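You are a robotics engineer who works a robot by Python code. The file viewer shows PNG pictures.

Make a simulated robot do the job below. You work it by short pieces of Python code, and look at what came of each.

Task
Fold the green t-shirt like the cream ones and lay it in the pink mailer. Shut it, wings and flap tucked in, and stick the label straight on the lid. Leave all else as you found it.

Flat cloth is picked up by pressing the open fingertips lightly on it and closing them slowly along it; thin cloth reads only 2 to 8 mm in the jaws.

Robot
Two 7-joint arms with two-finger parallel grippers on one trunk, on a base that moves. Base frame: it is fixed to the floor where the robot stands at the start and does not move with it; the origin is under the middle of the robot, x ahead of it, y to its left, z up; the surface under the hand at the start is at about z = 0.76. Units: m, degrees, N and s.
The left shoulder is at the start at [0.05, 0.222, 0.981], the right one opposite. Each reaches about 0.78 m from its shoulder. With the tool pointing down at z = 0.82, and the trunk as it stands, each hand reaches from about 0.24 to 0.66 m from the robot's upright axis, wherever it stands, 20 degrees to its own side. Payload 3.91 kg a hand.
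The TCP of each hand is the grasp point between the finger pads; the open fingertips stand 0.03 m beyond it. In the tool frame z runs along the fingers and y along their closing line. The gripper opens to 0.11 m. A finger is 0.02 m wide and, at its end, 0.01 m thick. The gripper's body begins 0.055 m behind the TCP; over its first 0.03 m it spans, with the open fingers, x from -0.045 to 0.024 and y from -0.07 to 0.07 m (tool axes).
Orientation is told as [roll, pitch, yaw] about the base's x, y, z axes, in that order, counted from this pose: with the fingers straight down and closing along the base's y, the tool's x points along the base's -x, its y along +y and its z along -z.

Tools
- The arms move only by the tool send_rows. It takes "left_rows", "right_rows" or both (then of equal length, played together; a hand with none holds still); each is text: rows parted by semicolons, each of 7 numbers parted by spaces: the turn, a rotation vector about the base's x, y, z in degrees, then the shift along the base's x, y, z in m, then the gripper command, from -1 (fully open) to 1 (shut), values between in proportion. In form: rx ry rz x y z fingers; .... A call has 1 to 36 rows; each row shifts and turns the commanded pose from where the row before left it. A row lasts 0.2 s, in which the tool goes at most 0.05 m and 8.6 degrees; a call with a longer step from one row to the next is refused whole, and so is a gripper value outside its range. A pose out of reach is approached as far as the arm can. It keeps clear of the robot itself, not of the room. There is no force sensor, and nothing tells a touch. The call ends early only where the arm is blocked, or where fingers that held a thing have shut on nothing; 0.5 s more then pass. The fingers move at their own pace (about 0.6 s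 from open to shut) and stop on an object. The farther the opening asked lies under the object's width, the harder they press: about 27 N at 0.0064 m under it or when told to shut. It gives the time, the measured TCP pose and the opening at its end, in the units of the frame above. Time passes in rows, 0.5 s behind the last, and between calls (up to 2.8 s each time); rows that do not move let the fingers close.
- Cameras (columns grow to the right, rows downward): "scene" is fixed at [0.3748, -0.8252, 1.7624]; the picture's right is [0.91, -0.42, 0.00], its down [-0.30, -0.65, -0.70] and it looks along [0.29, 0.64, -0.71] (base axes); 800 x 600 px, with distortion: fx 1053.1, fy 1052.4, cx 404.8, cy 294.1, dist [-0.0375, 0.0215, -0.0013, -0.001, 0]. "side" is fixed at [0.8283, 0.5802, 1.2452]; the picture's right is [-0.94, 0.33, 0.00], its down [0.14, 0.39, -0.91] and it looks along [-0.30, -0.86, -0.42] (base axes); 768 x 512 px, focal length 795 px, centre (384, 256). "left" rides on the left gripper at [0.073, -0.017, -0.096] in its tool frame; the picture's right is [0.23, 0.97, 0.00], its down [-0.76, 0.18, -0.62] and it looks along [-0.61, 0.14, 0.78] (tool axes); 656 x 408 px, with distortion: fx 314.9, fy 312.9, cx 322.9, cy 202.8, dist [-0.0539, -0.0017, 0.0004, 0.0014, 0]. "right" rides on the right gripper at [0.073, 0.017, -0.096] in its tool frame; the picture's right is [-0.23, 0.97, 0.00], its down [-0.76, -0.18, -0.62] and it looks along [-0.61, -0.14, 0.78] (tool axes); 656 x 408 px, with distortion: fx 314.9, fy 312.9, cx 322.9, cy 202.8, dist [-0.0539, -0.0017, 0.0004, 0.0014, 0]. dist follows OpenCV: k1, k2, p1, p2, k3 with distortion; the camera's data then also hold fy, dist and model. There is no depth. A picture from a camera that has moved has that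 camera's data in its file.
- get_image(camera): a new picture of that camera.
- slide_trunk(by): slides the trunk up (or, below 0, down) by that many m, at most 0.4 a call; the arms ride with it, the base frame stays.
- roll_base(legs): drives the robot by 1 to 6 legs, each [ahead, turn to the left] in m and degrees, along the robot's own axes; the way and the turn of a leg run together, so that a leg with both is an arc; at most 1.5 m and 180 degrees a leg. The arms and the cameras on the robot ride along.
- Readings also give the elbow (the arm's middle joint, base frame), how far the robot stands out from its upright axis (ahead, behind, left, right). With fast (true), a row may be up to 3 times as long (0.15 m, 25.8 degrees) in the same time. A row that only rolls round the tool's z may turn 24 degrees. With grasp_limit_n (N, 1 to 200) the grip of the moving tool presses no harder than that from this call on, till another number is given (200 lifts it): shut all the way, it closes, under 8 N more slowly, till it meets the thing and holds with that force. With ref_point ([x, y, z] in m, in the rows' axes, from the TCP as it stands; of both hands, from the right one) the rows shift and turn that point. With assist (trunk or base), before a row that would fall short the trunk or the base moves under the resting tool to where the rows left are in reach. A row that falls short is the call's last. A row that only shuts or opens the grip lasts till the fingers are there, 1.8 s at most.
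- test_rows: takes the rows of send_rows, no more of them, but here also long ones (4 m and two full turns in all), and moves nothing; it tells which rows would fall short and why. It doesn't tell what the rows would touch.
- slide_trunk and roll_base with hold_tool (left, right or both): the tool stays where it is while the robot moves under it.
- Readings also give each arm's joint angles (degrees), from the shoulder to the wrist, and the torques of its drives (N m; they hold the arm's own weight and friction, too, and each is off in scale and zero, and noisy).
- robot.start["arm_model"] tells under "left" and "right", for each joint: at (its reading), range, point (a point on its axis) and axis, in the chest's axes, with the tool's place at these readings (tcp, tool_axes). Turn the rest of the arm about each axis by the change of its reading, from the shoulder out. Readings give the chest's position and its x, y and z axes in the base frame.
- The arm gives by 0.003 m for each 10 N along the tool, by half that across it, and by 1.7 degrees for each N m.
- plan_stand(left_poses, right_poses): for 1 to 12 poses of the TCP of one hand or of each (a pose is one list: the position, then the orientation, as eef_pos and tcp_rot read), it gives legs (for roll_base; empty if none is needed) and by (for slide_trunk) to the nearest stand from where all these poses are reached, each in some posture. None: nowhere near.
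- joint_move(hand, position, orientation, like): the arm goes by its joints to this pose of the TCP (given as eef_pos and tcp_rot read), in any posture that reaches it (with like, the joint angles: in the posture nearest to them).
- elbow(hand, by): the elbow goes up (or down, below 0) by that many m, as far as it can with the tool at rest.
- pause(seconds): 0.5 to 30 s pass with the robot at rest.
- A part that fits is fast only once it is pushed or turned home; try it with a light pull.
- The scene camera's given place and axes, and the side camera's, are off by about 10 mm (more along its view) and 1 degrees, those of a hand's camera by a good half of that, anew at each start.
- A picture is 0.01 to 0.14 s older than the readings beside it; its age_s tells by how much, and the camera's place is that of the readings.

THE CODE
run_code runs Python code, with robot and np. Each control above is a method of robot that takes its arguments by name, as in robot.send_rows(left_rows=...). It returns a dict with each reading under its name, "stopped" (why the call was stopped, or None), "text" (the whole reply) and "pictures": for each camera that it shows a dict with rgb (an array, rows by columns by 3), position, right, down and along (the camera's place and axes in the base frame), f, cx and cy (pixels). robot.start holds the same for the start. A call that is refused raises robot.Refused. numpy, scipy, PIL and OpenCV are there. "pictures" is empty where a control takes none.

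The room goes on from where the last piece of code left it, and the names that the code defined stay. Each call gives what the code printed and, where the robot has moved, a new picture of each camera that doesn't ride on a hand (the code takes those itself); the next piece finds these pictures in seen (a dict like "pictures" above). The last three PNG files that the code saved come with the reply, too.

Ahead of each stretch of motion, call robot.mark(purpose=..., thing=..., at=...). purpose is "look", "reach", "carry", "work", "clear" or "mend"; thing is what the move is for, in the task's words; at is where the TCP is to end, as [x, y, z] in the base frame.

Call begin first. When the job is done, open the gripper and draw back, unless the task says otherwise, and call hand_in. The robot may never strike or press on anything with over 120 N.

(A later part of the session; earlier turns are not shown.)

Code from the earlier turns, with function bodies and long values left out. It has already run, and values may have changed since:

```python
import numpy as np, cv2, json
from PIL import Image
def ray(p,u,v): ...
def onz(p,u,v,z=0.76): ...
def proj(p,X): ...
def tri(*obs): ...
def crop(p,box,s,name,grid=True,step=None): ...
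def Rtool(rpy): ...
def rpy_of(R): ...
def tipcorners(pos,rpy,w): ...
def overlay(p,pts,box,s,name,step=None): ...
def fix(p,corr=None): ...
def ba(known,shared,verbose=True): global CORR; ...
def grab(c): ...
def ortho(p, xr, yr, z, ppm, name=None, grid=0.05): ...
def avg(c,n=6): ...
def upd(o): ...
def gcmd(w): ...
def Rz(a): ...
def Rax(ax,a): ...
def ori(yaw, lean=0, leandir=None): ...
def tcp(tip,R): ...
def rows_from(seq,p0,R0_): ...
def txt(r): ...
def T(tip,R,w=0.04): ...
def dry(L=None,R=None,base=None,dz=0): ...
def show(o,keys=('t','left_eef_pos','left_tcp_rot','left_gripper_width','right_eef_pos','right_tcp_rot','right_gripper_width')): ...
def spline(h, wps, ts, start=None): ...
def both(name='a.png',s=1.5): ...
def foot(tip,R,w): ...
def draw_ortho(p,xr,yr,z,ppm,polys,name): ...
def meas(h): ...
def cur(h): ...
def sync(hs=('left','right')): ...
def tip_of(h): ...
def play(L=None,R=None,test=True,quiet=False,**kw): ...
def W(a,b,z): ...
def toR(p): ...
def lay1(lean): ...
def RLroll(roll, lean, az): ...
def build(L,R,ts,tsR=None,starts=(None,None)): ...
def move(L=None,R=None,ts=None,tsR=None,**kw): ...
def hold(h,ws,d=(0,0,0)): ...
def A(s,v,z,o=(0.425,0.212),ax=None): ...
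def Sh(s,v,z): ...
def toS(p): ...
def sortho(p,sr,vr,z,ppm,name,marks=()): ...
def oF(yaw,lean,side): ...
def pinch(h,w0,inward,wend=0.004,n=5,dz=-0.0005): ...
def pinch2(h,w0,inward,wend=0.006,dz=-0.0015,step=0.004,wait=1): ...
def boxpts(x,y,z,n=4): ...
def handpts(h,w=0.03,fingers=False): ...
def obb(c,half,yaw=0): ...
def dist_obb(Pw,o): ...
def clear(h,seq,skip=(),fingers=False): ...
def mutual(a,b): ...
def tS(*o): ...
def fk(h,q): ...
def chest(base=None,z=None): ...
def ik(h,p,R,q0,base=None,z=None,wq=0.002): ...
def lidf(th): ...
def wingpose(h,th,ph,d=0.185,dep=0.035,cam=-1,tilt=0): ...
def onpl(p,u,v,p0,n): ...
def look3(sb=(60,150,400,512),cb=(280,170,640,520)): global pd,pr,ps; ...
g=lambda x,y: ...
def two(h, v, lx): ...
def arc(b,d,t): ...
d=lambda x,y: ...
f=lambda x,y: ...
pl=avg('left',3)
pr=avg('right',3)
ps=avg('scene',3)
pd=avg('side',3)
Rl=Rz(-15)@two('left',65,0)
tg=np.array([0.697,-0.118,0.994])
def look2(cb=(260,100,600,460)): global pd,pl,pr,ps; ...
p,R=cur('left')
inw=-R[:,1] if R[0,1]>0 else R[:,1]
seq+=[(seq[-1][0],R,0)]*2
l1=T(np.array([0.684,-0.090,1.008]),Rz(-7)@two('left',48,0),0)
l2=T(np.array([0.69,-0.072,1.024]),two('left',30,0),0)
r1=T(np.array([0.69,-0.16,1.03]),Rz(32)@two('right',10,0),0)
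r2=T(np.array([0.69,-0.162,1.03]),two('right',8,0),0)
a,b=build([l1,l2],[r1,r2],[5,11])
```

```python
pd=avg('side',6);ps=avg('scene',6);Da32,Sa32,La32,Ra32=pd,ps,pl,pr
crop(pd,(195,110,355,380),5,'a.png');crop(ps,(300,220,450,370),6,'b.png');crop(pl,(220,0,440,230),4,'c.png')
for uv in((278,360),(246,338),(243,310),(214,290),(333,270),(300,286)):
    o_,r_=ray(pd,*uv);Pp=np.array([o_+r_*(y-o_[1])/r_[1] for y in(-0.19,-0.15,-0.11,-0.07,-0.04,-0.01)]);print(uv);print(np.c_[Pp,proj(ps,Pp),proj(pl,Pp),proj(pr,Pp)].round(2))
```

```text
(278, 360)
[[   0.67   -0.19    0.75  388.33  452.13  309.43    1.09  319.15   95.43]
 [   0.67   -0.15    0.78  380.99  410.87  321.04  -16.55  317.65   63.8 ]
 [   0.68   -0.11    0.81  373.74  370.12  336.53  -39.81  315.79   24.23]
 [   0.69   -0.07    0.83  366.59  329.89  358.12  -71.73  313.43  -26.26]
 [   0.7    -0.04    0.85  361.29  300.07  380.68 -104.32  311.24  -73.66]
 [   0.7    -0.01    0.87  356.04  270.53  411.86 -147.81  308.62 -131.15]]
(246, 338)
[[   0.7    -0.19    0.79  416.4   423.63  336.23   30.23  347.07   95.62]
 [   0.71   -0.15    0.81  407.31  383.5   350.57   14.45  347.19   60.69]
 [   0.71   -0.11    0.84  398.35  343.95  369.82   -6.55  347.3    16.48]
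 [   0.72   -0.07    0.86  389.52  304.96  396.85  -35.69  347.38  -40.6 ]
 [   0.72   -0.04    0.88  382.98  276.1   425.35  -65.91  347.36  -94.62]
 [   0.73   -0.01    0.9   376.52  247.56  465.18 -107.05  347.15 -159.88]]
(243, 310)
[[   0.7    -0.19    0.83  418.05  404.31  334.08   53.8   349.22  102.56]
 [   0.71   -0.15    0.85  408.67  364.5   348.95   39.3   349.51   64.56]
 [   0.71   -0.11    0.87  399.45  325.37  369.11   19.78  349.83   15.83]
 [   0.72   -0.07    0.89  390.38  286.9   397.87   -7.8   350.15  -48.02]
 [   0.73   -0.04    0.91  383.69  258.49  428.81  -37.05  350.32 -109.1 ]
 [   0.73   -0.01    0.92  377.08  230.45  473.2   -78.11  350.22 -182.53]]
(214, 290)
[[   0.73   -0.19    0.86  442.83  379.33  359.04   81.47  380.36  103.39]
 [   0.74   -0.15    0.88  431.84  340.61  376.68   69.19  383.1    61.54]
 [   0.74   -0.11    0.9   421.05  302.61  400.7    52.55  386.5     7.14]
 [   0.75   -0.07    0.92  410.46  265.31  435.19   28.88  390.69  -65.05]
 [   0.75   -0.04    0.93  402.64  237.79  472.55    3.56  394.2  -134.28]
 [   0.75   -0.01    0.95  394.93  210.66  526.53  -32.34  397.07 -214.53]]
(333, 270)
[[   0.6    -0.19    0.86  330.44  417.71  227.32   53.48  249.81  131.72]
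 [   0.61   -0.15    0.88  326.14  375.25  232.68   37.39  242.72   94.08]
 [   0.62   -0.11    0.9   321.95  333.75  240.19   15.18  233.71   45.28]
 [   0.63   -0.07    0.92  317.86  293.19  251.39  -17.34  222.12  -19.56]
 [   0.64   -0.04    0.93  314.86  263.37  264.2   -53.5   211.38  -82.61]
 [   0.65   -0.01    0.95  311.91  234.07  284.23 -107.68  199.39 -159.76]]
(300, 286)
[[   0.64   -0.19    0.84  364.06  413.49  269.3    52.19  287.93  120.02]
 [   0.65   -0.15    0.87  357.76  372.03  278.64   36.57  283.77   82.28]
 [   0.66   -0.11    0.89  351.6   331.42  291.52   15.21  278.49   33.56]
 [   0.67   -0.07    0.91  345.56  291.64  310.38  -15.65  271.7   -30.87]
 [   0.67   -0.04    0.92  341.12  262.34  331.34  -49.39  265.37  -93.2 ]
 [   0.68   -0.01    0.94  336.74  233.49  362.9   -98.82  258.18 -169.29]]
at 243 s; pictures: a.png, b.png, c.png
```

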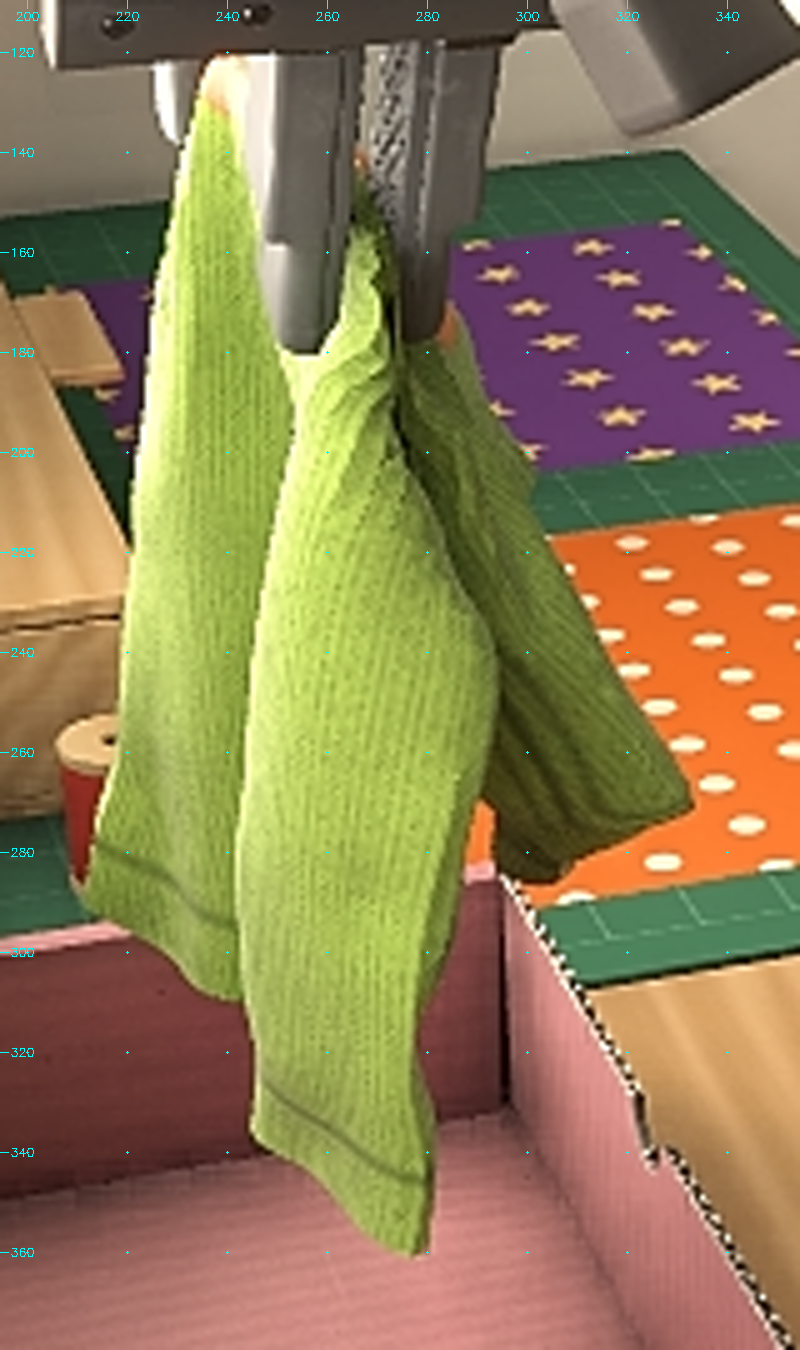

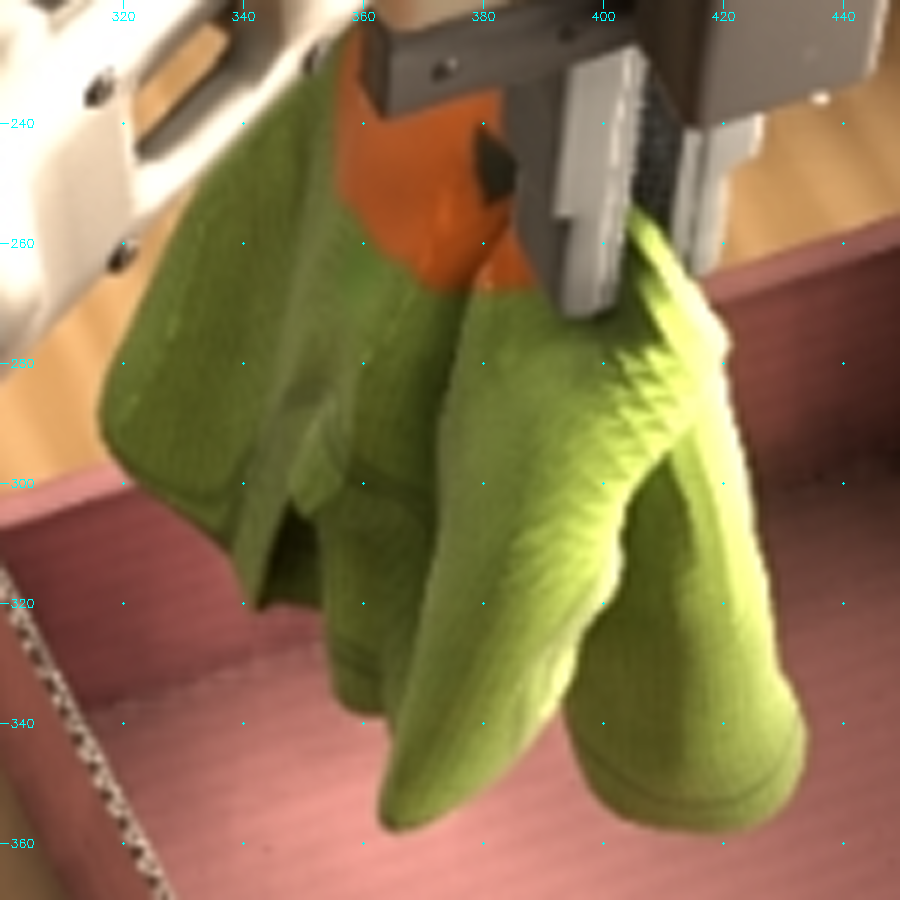

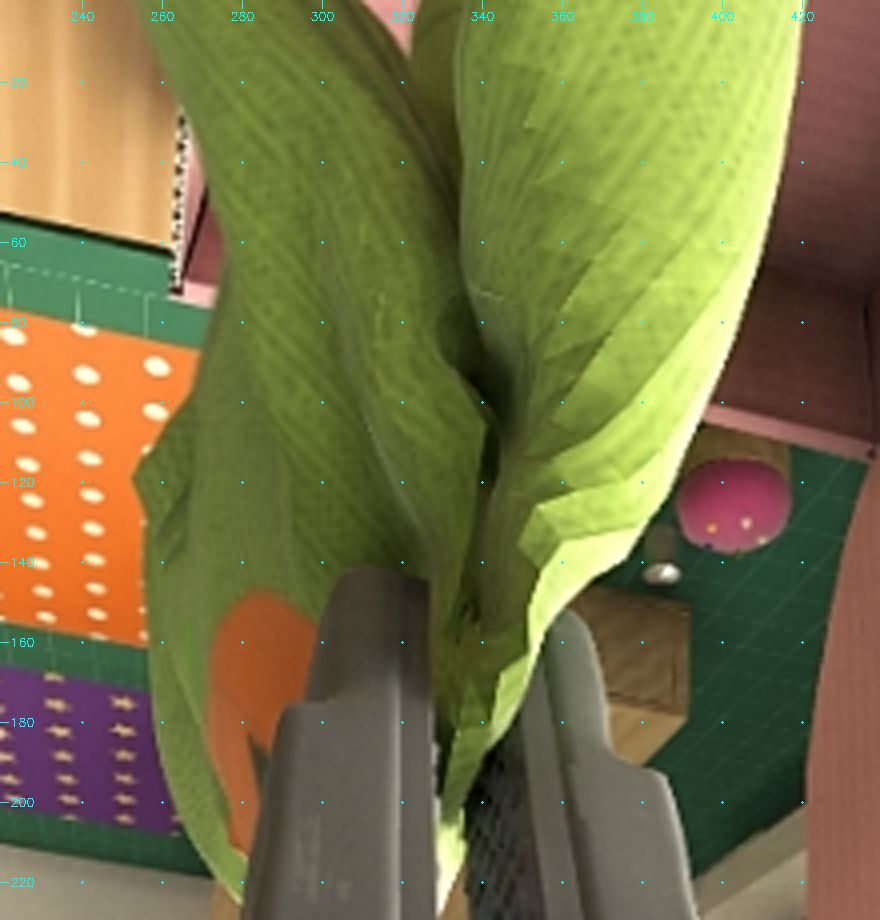

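```python
def pair(x,y,z,tilt=0,yaw=0,lx=0,sep=0.09,vl=30,vr=8,w=0,dzl=-0.006):
    # centre between the tips; tilt>0 lowers the left end
    M=Rz(yaw)@Rax([1,0,0],-tilt);c=np.array([x,y,z])
    return T(c+M@[0,sep/2,dzl/2],M@two('left',vl,lx),w),T(c+M@[0,-sep/2,-dzl/2],M@two('right',vr,lx),w)
def mv2(ps_,ts,run=True,**kw):
    a,b=build([p[0] for p in ps_],[p[1] for p in ps_],ts);clear('left',a);clear('right',b);mutual(a,b)
    if run: return play(a,b,**kw)
    dry(a,b)
robot.mark(purpose='mend',thing='green t-shirt',at=[0.665,-0.185,0.97])
o=mv2([pair(0.672,-0.135,0.99,3),pair(0.665,-0.142,0.94,6)],[4,9])
def look4(sb=(190,200,400,440),cb=(280,200,480,450),s=4):
    global pl,pr,ps,pd
    pl=avg('left',3);pr=avg('right',3);ps=avg('scene',4);pd=avg('side',4)
    Image.fromarray(cv2.resize(np.vstack([pl['rgb'],pr['rgb']]),None,fx=1.5,fy=1.5)).save('a.png');crop(pd,sb,s,'b.png');crop(ps,cb,s,'c.png')
look4()
```

```text
left {'table': (0.202, 8), 'printer': (0.223, 8), 'label': (0.202, 8), 'box': (0.143, 8), 'lid': (0.094, 0), 'stack': (0.189, 8)}
right {'table': (0.271, 8), 'printer': (0.338, 8), 'label': (0.332, 8), 'box': (0.208, 8), 'lid': (0.095, 0), 'stack': (0.241, 8)}
hands apart 0.025 5
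left tip [ 0.6649 -0.0978  0.9329] err mm [ 0.  -0.2  0.5] deg [-0.1  0.1 -0.1] w 0.0068 q [76.5, 14.5, -70.4, 87.3, 80.8, -69.2, -8.3]
right tip [ 0.6652 -0.1868  0.9477] err mm [ 0.1 -0.4  0. ] deg [ 0.1 -0.2  0.2] w 0.0071 q [104.7, 37.2, -100.2, 83.6, -76.6, 88.9, -58.3]
t 245.3 stopped None chest z 1.1028
at 247 s; pictures: scene, side, a.png, b.png, c.png
```

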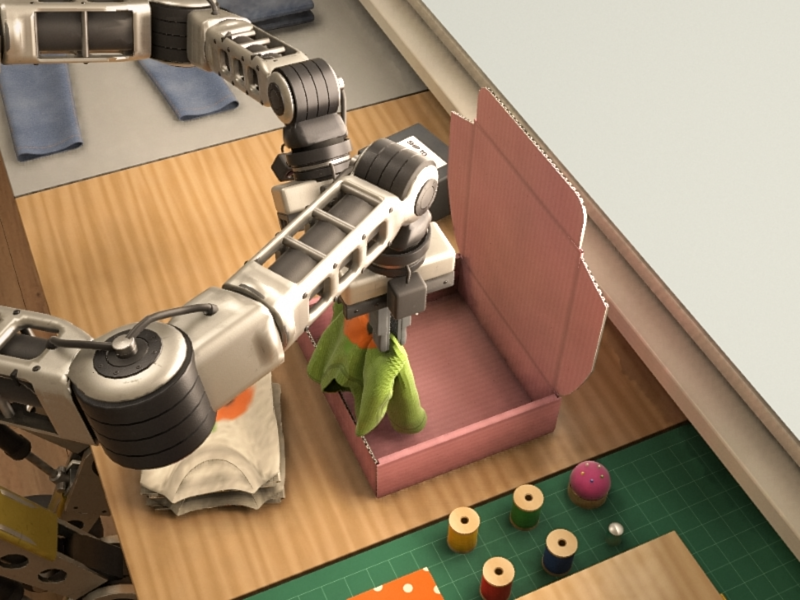

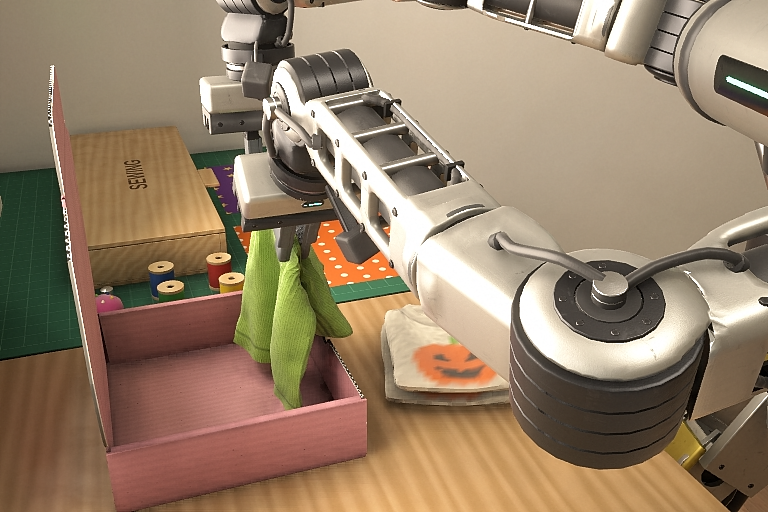

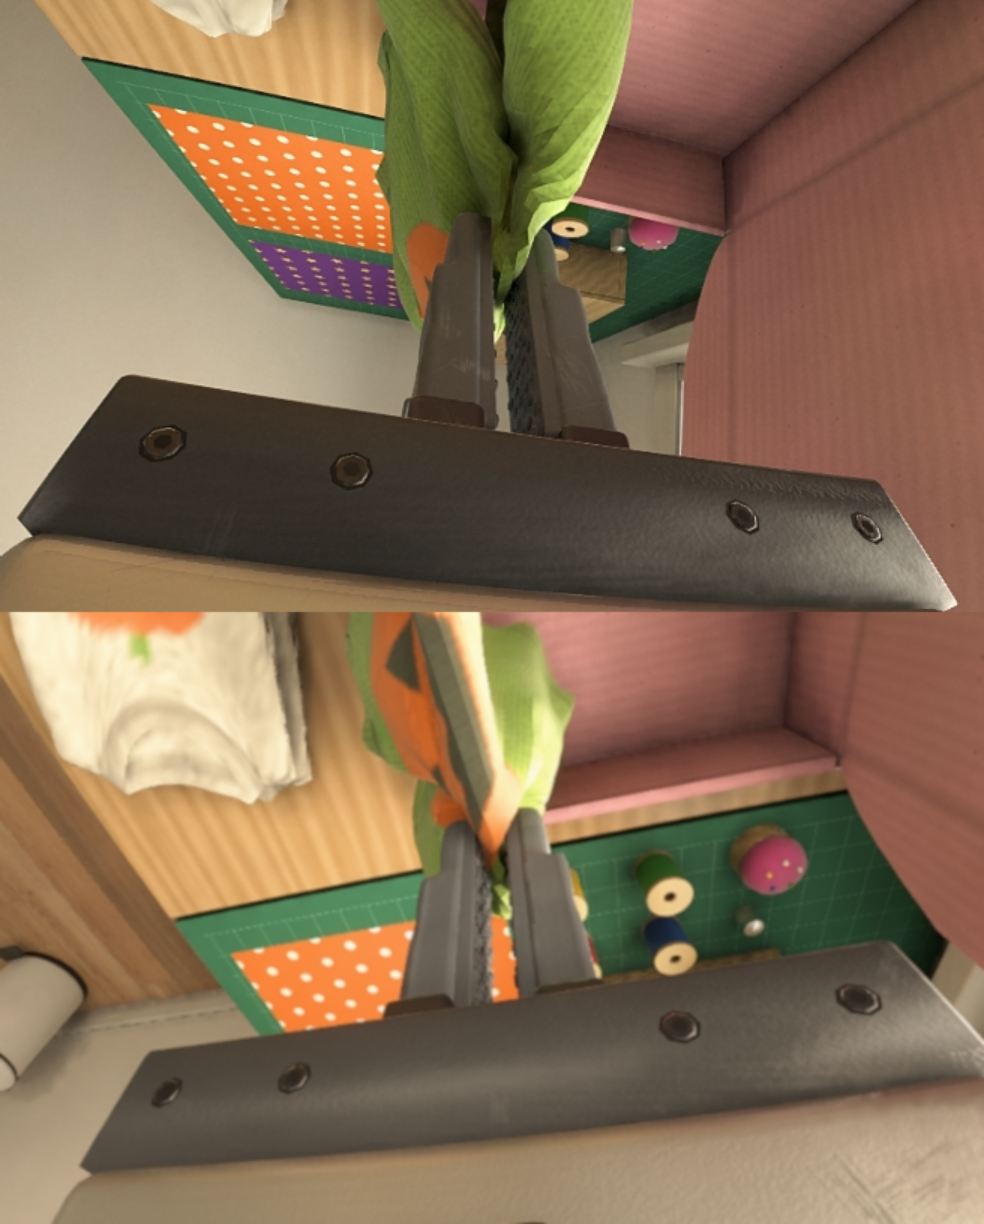

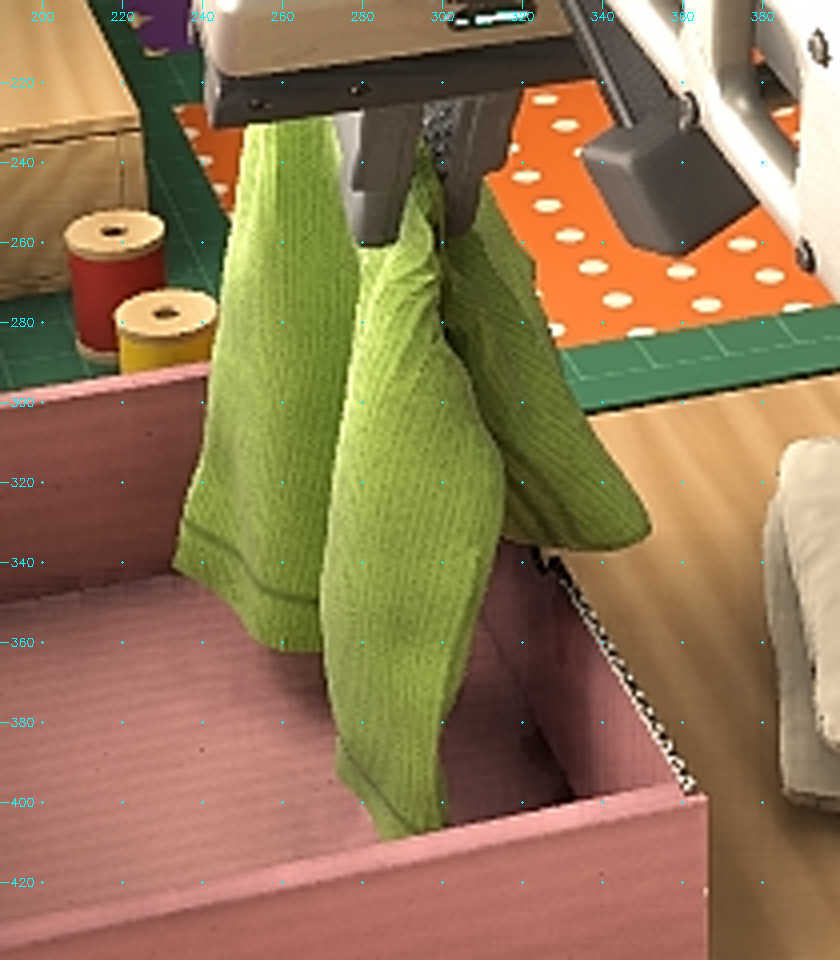

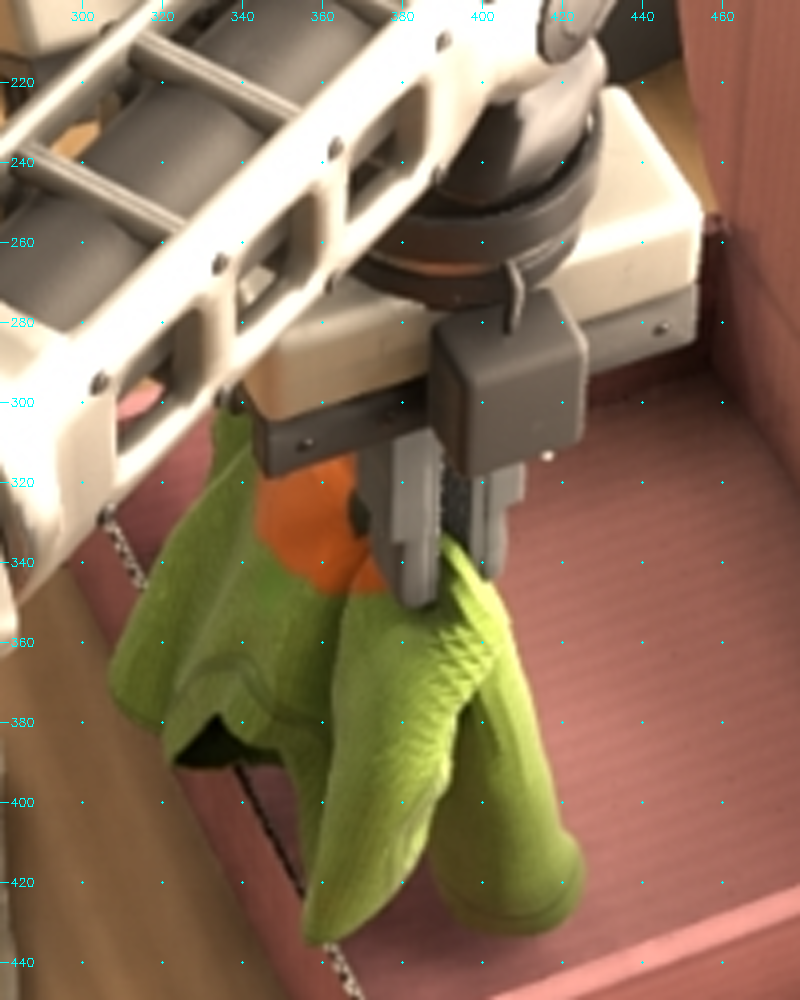

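```python
robot.mark(purpose='mend',thing='green t-shirt',at=[0.672,-0.11,0.97])
o=mv2([pair(0.668,-0.105,0.936,5,16),pair(0.672,-0.075,0.934,4,12),pair(0.674,-0.058,0.933,3,-4)],[4,8,12])
look4(sb=(200,220,420,460),cb=(260,200,460,450))
```

```text
left {'table': (0.201, 3), 'printer': (0.188, 11), 'label': (0.167, 11), 'box': (0.144, 0), 'lid': (0.098, 11), 'stack': (0.188, 1)}
right {'table': (0.26, 11), 'printer': (0.287, 11), 'label': (0.279, 11), 'box': (0.197, 11), 'lid': (0.094, 6), 'stack': (0.227, 11)}
hands apart 0.024 1
left tip [ 0.6769 -0.0131  0.928 ] err mm [-0.2  0.2  0.3] deg [-0.1  0.2  0.1] w 0.0068 q [75.6, 27.6, -69.1, 94.8, 88.0, -73.2, -17.3]
right tip [ 0.6713 -0.1025  0.9386] err mm [0.5 0.1 0.3] deg [ 0.1  0.1 -0.1] w 0.0071 q [102.5, 28.7, -98.2, 84.4, -75.2, 85.4, -44.7]
t 249.4 stopped None chest z 1.1032
at 250 s; pictures: scene, side, a.png, b.png, c.png
```

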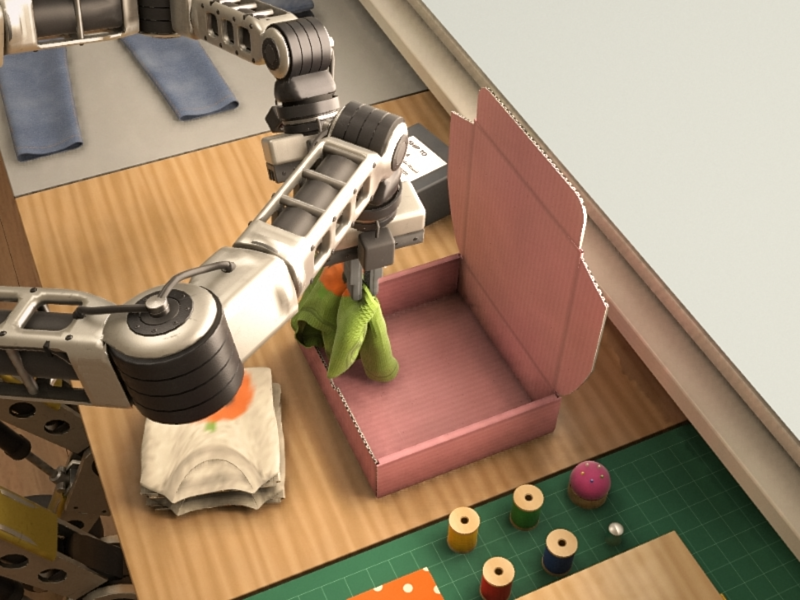

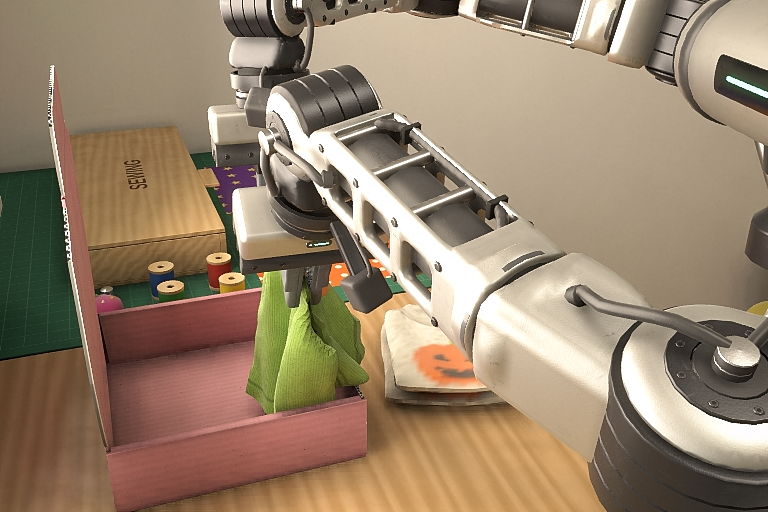

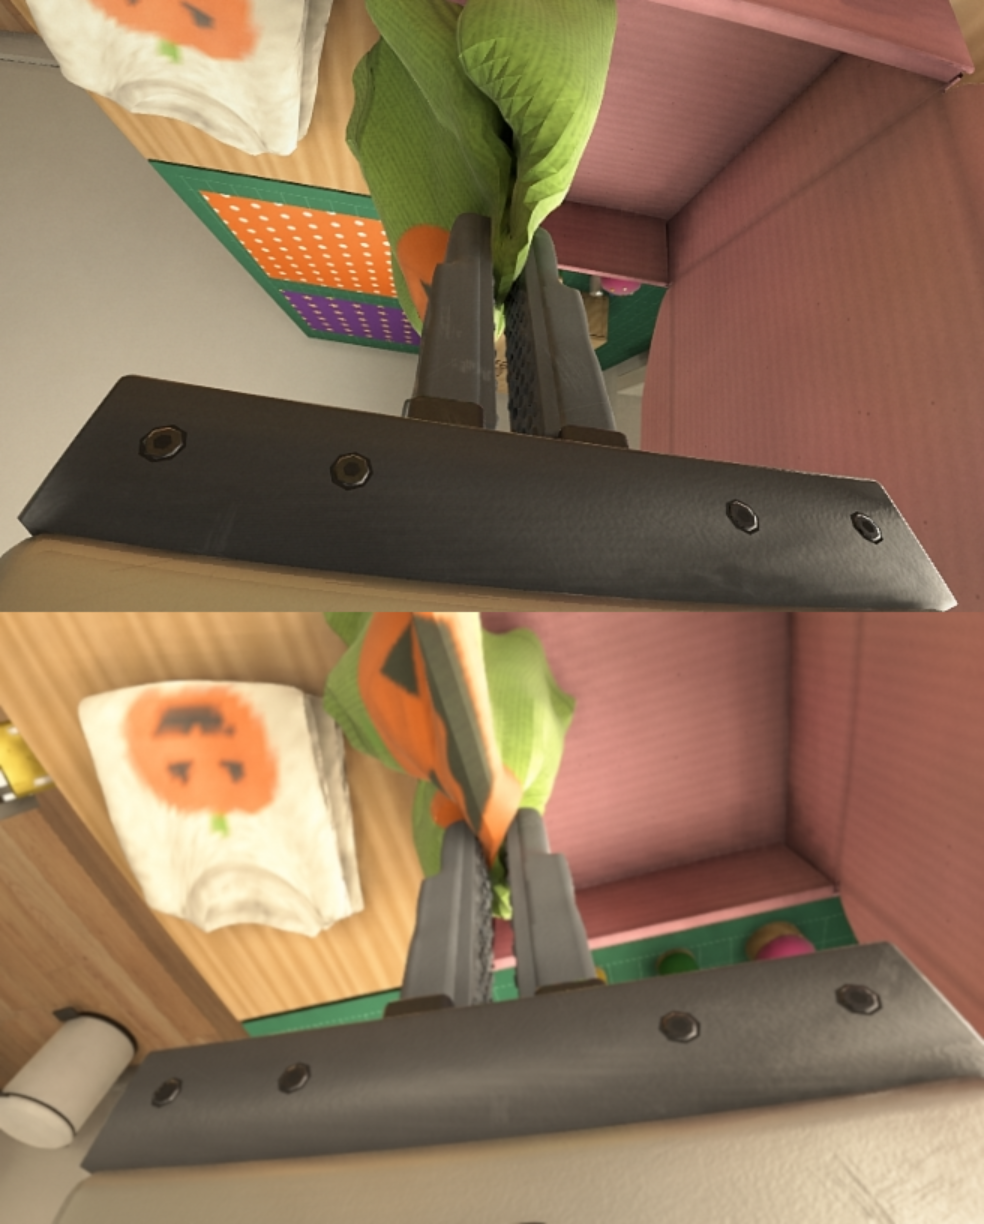

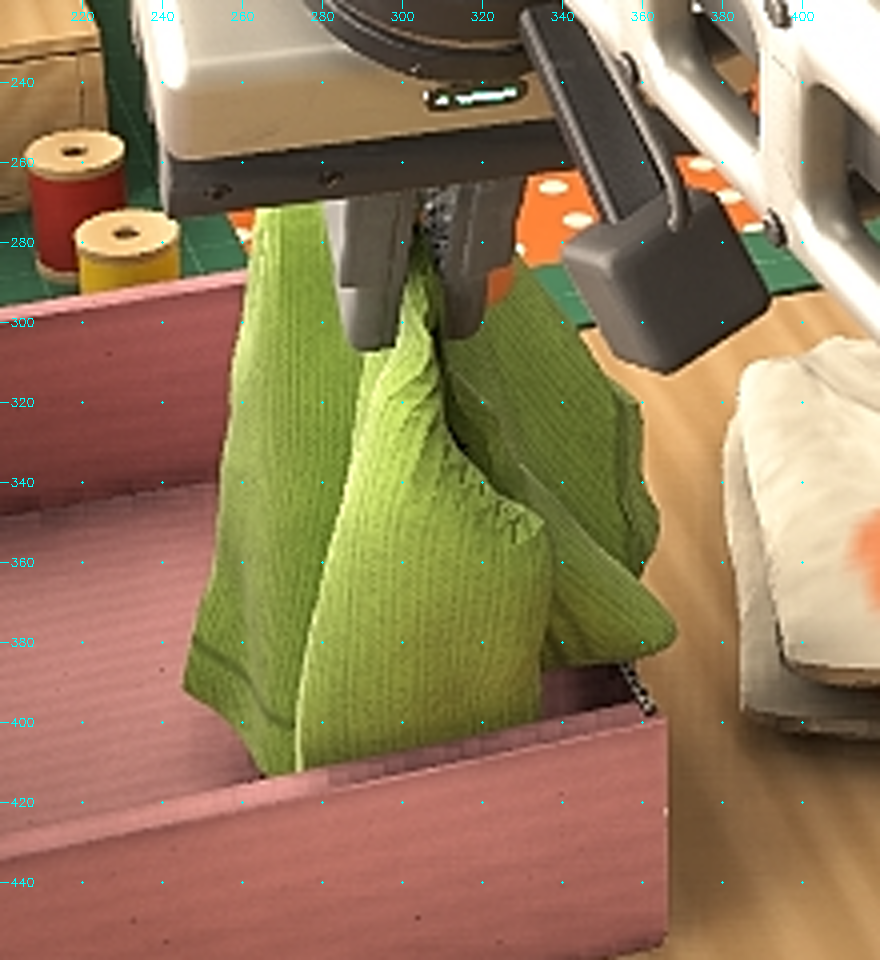

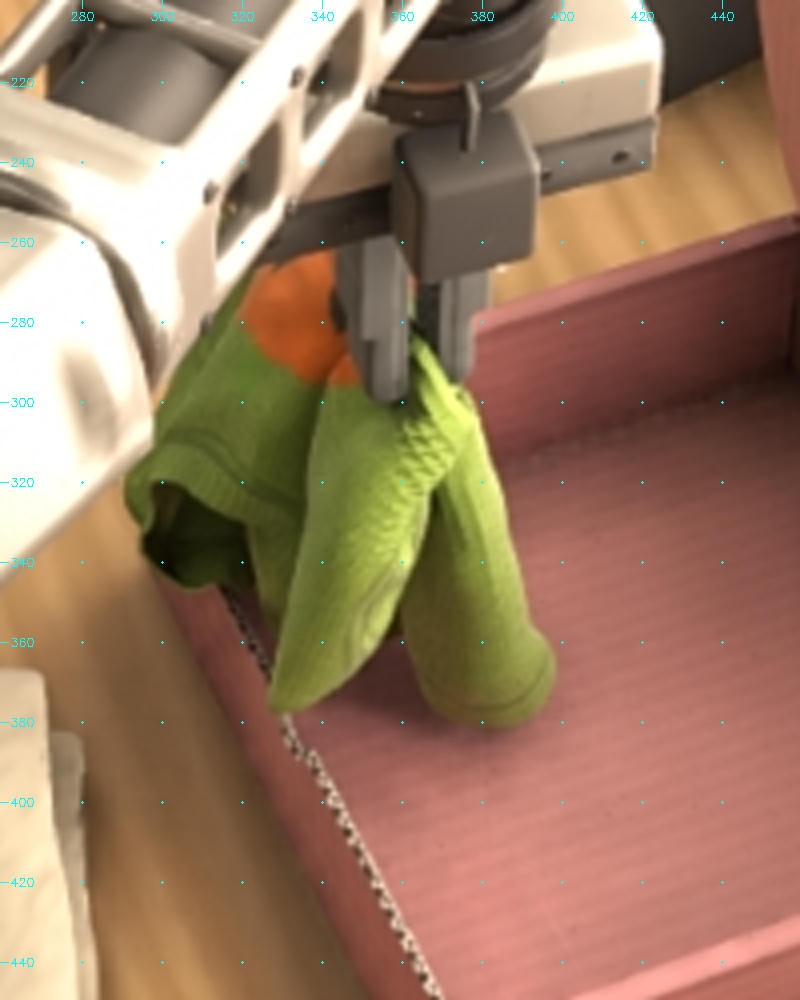

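```python
robot.mark(purpose='carry',thing='green t-shirt',at=[0.728,-0.11,0.88])
o=mv2([pair(0.668,-0.056,0.932,3,-2,-14),pair(0.680,-0.055,0.915,2,-2,-12),pair(0.705,-0.056,0.892,1,0,-6),pair(0.726,-0.058,0.85,0,0,0)],[4,7,11,16])
look4(sb=(170,260,400,470),cb=(270,220,470,450))
```

```text
left {'table': (0.132, 15), 'printer': (0.111, 15), 'label': (0.088, 15), 'box': (0.094, 15), 'lid': (0.055, 15), 'stack': (0.158, 15)}
right {'table': (0.173, 15), 'printer': (0.213, 15), 'label': (0.211, 15), 'box': (0.11, 15), 'lid': (0.055, 15), 'stack': (0.167, 15)}
hands apart 0.025 2
left tip [ 0.7258 -0.0134  0.848 ] err mm [ 0.  -0.4  1. ] deg [-0.   0.3 -0.2] w 0.0068 q [71.5, 23.7, -73.9, 81.2, 84.0, -67.9, -24.3]
right tip [ 0.7261 -0.1029  0.8533] err mm [0.1 0.1 0.3] deg [ 0.   0.1 -0.3] w 0.0071 q [92.5, 20.3, -101.0, 65.3, -76.5, 77.8, -60.1]
t 253.8 stopped None chest z 1.1013
at 254 s; pictures: scene, side, a.png, b.png, c.png
```

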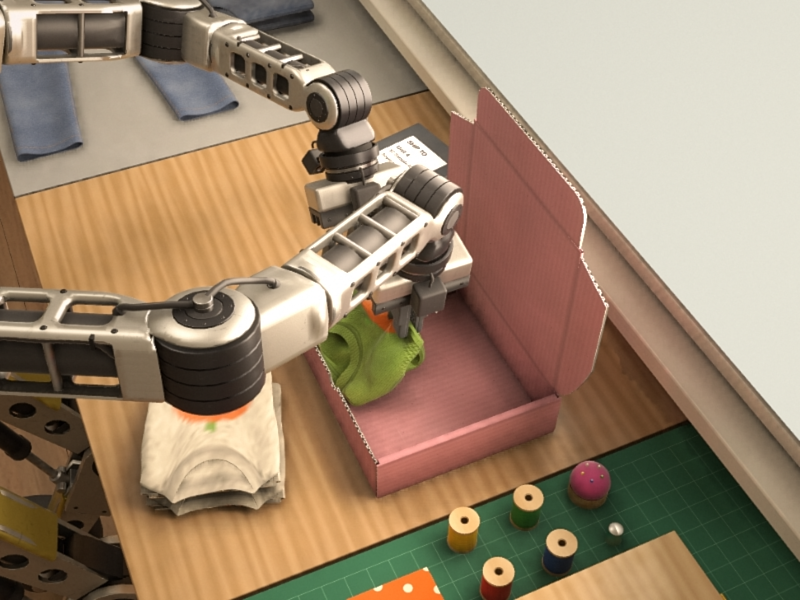

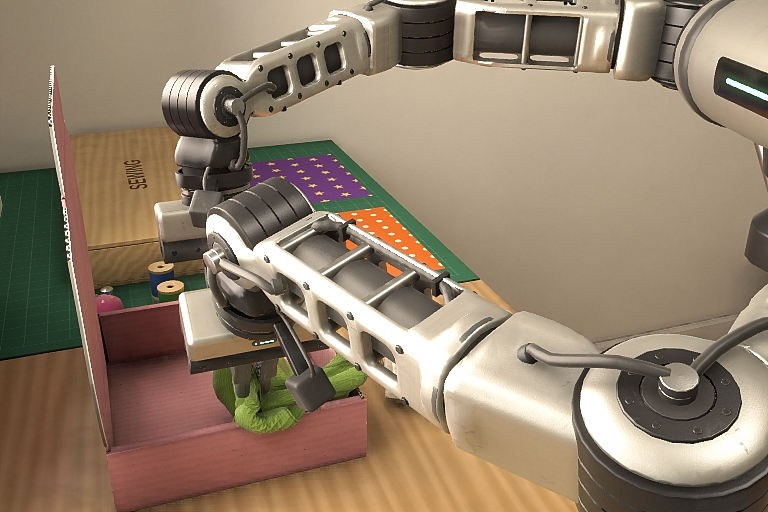

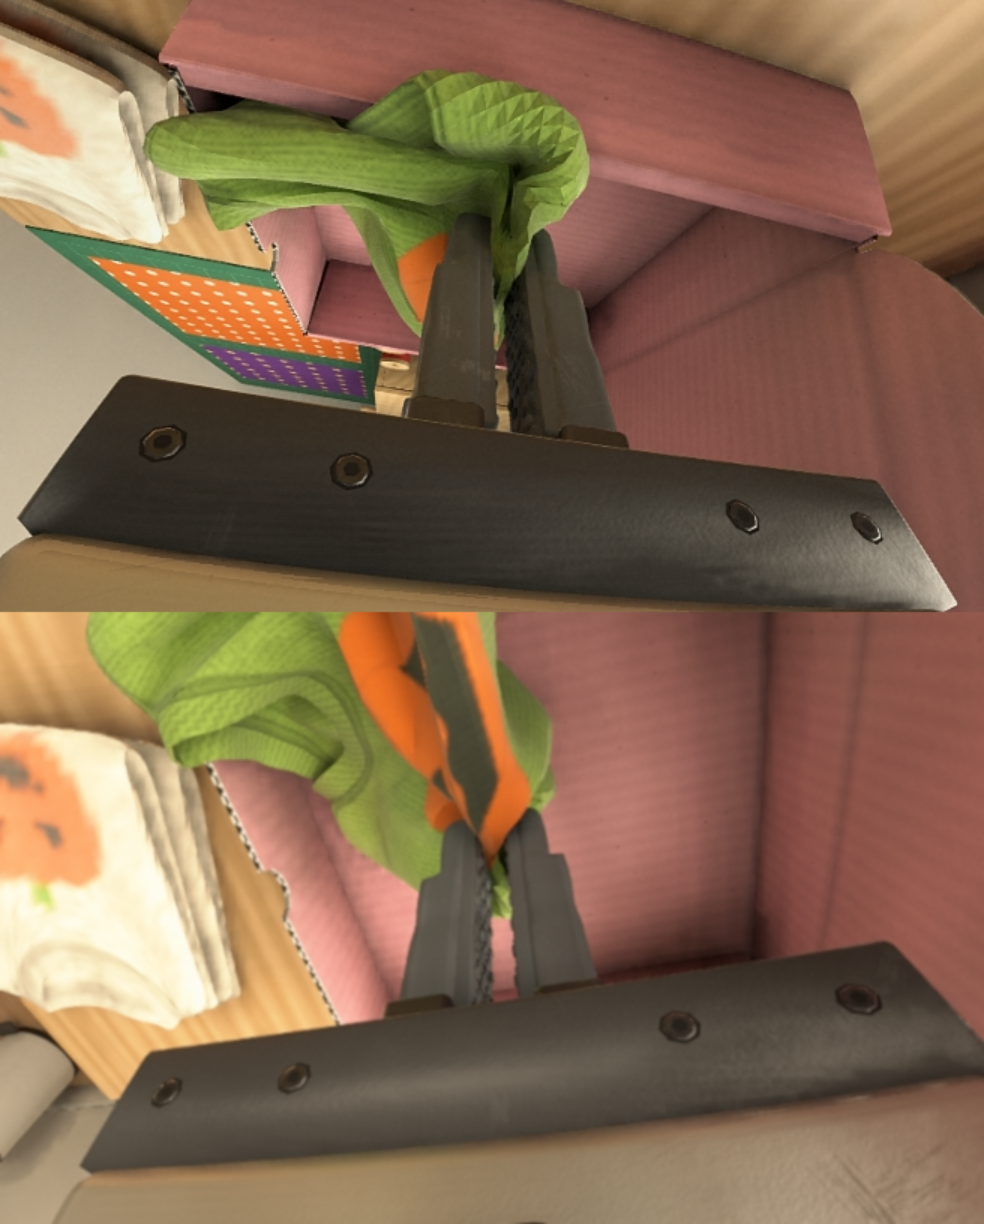

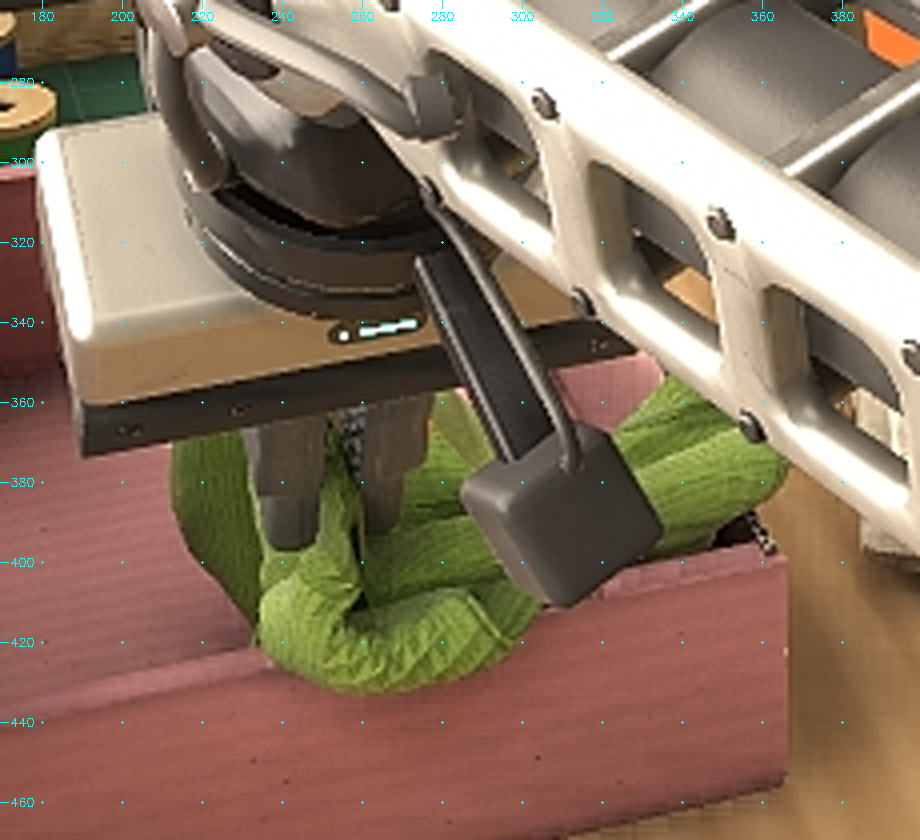

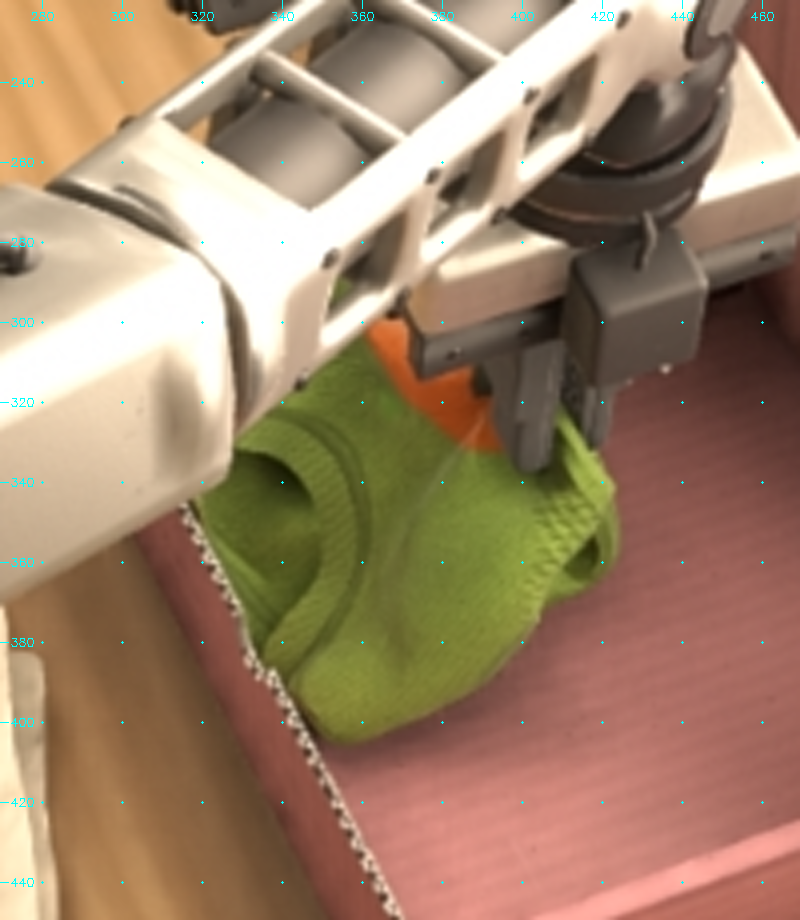

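```python
robot.mark(purpose='mend',thing='green t-shirt',at=[0.66,-0.175,0.96])
o=mv2([pair(0.705,-0.070,0.905,0,0,-4),pair(0.672,-0.10,0.945,1,0,-10),pair(0.653,-0.129,0.942,3,0,-14),pair(0.660,-0.129,0.926,3,0,-14)],[4,8,12,15])
look4(sb=(190,220,400,450),cb=(280,240,480,470))
```

```text
left {'table': (0.141, 0), 'printer': (0.119, 0), 'label': (0.096, 0), 'box': (0.101, 0), 'lid': (0.057, 0), 'stack': (0.163, 0)}
right {'table': (0.182, 0), 'printer': (0.22, 0), 'label': (0.218, 0), 'box': (0.118, 0), 'lid': (0.057, 0), 'stack': (0.175, 0)}
hands apart 0.025 9
left tip [ 0.6597 -0.084   0.9208] err mm [-0.4  0.3  0.1] deg [-0.2 -0.1  0.2] w 0.0068 q [75.7, 13.4, -69.3, 78.0, 93.9, -74.7, -13.3]
right tip [ 0.6602 -0.1733  0.9307] err mm [ 0.2  0.3 -0.7] deg [0.2 0.1 0. ] w 0.0071 q [99.8, 28.6, -99.5, 68.0, -69.4, 99.1, -62.8]
t 257.2 stopped None chest z 1.1033
at 258 s; pictures: scene, side, a.png, b.png, c.png
```

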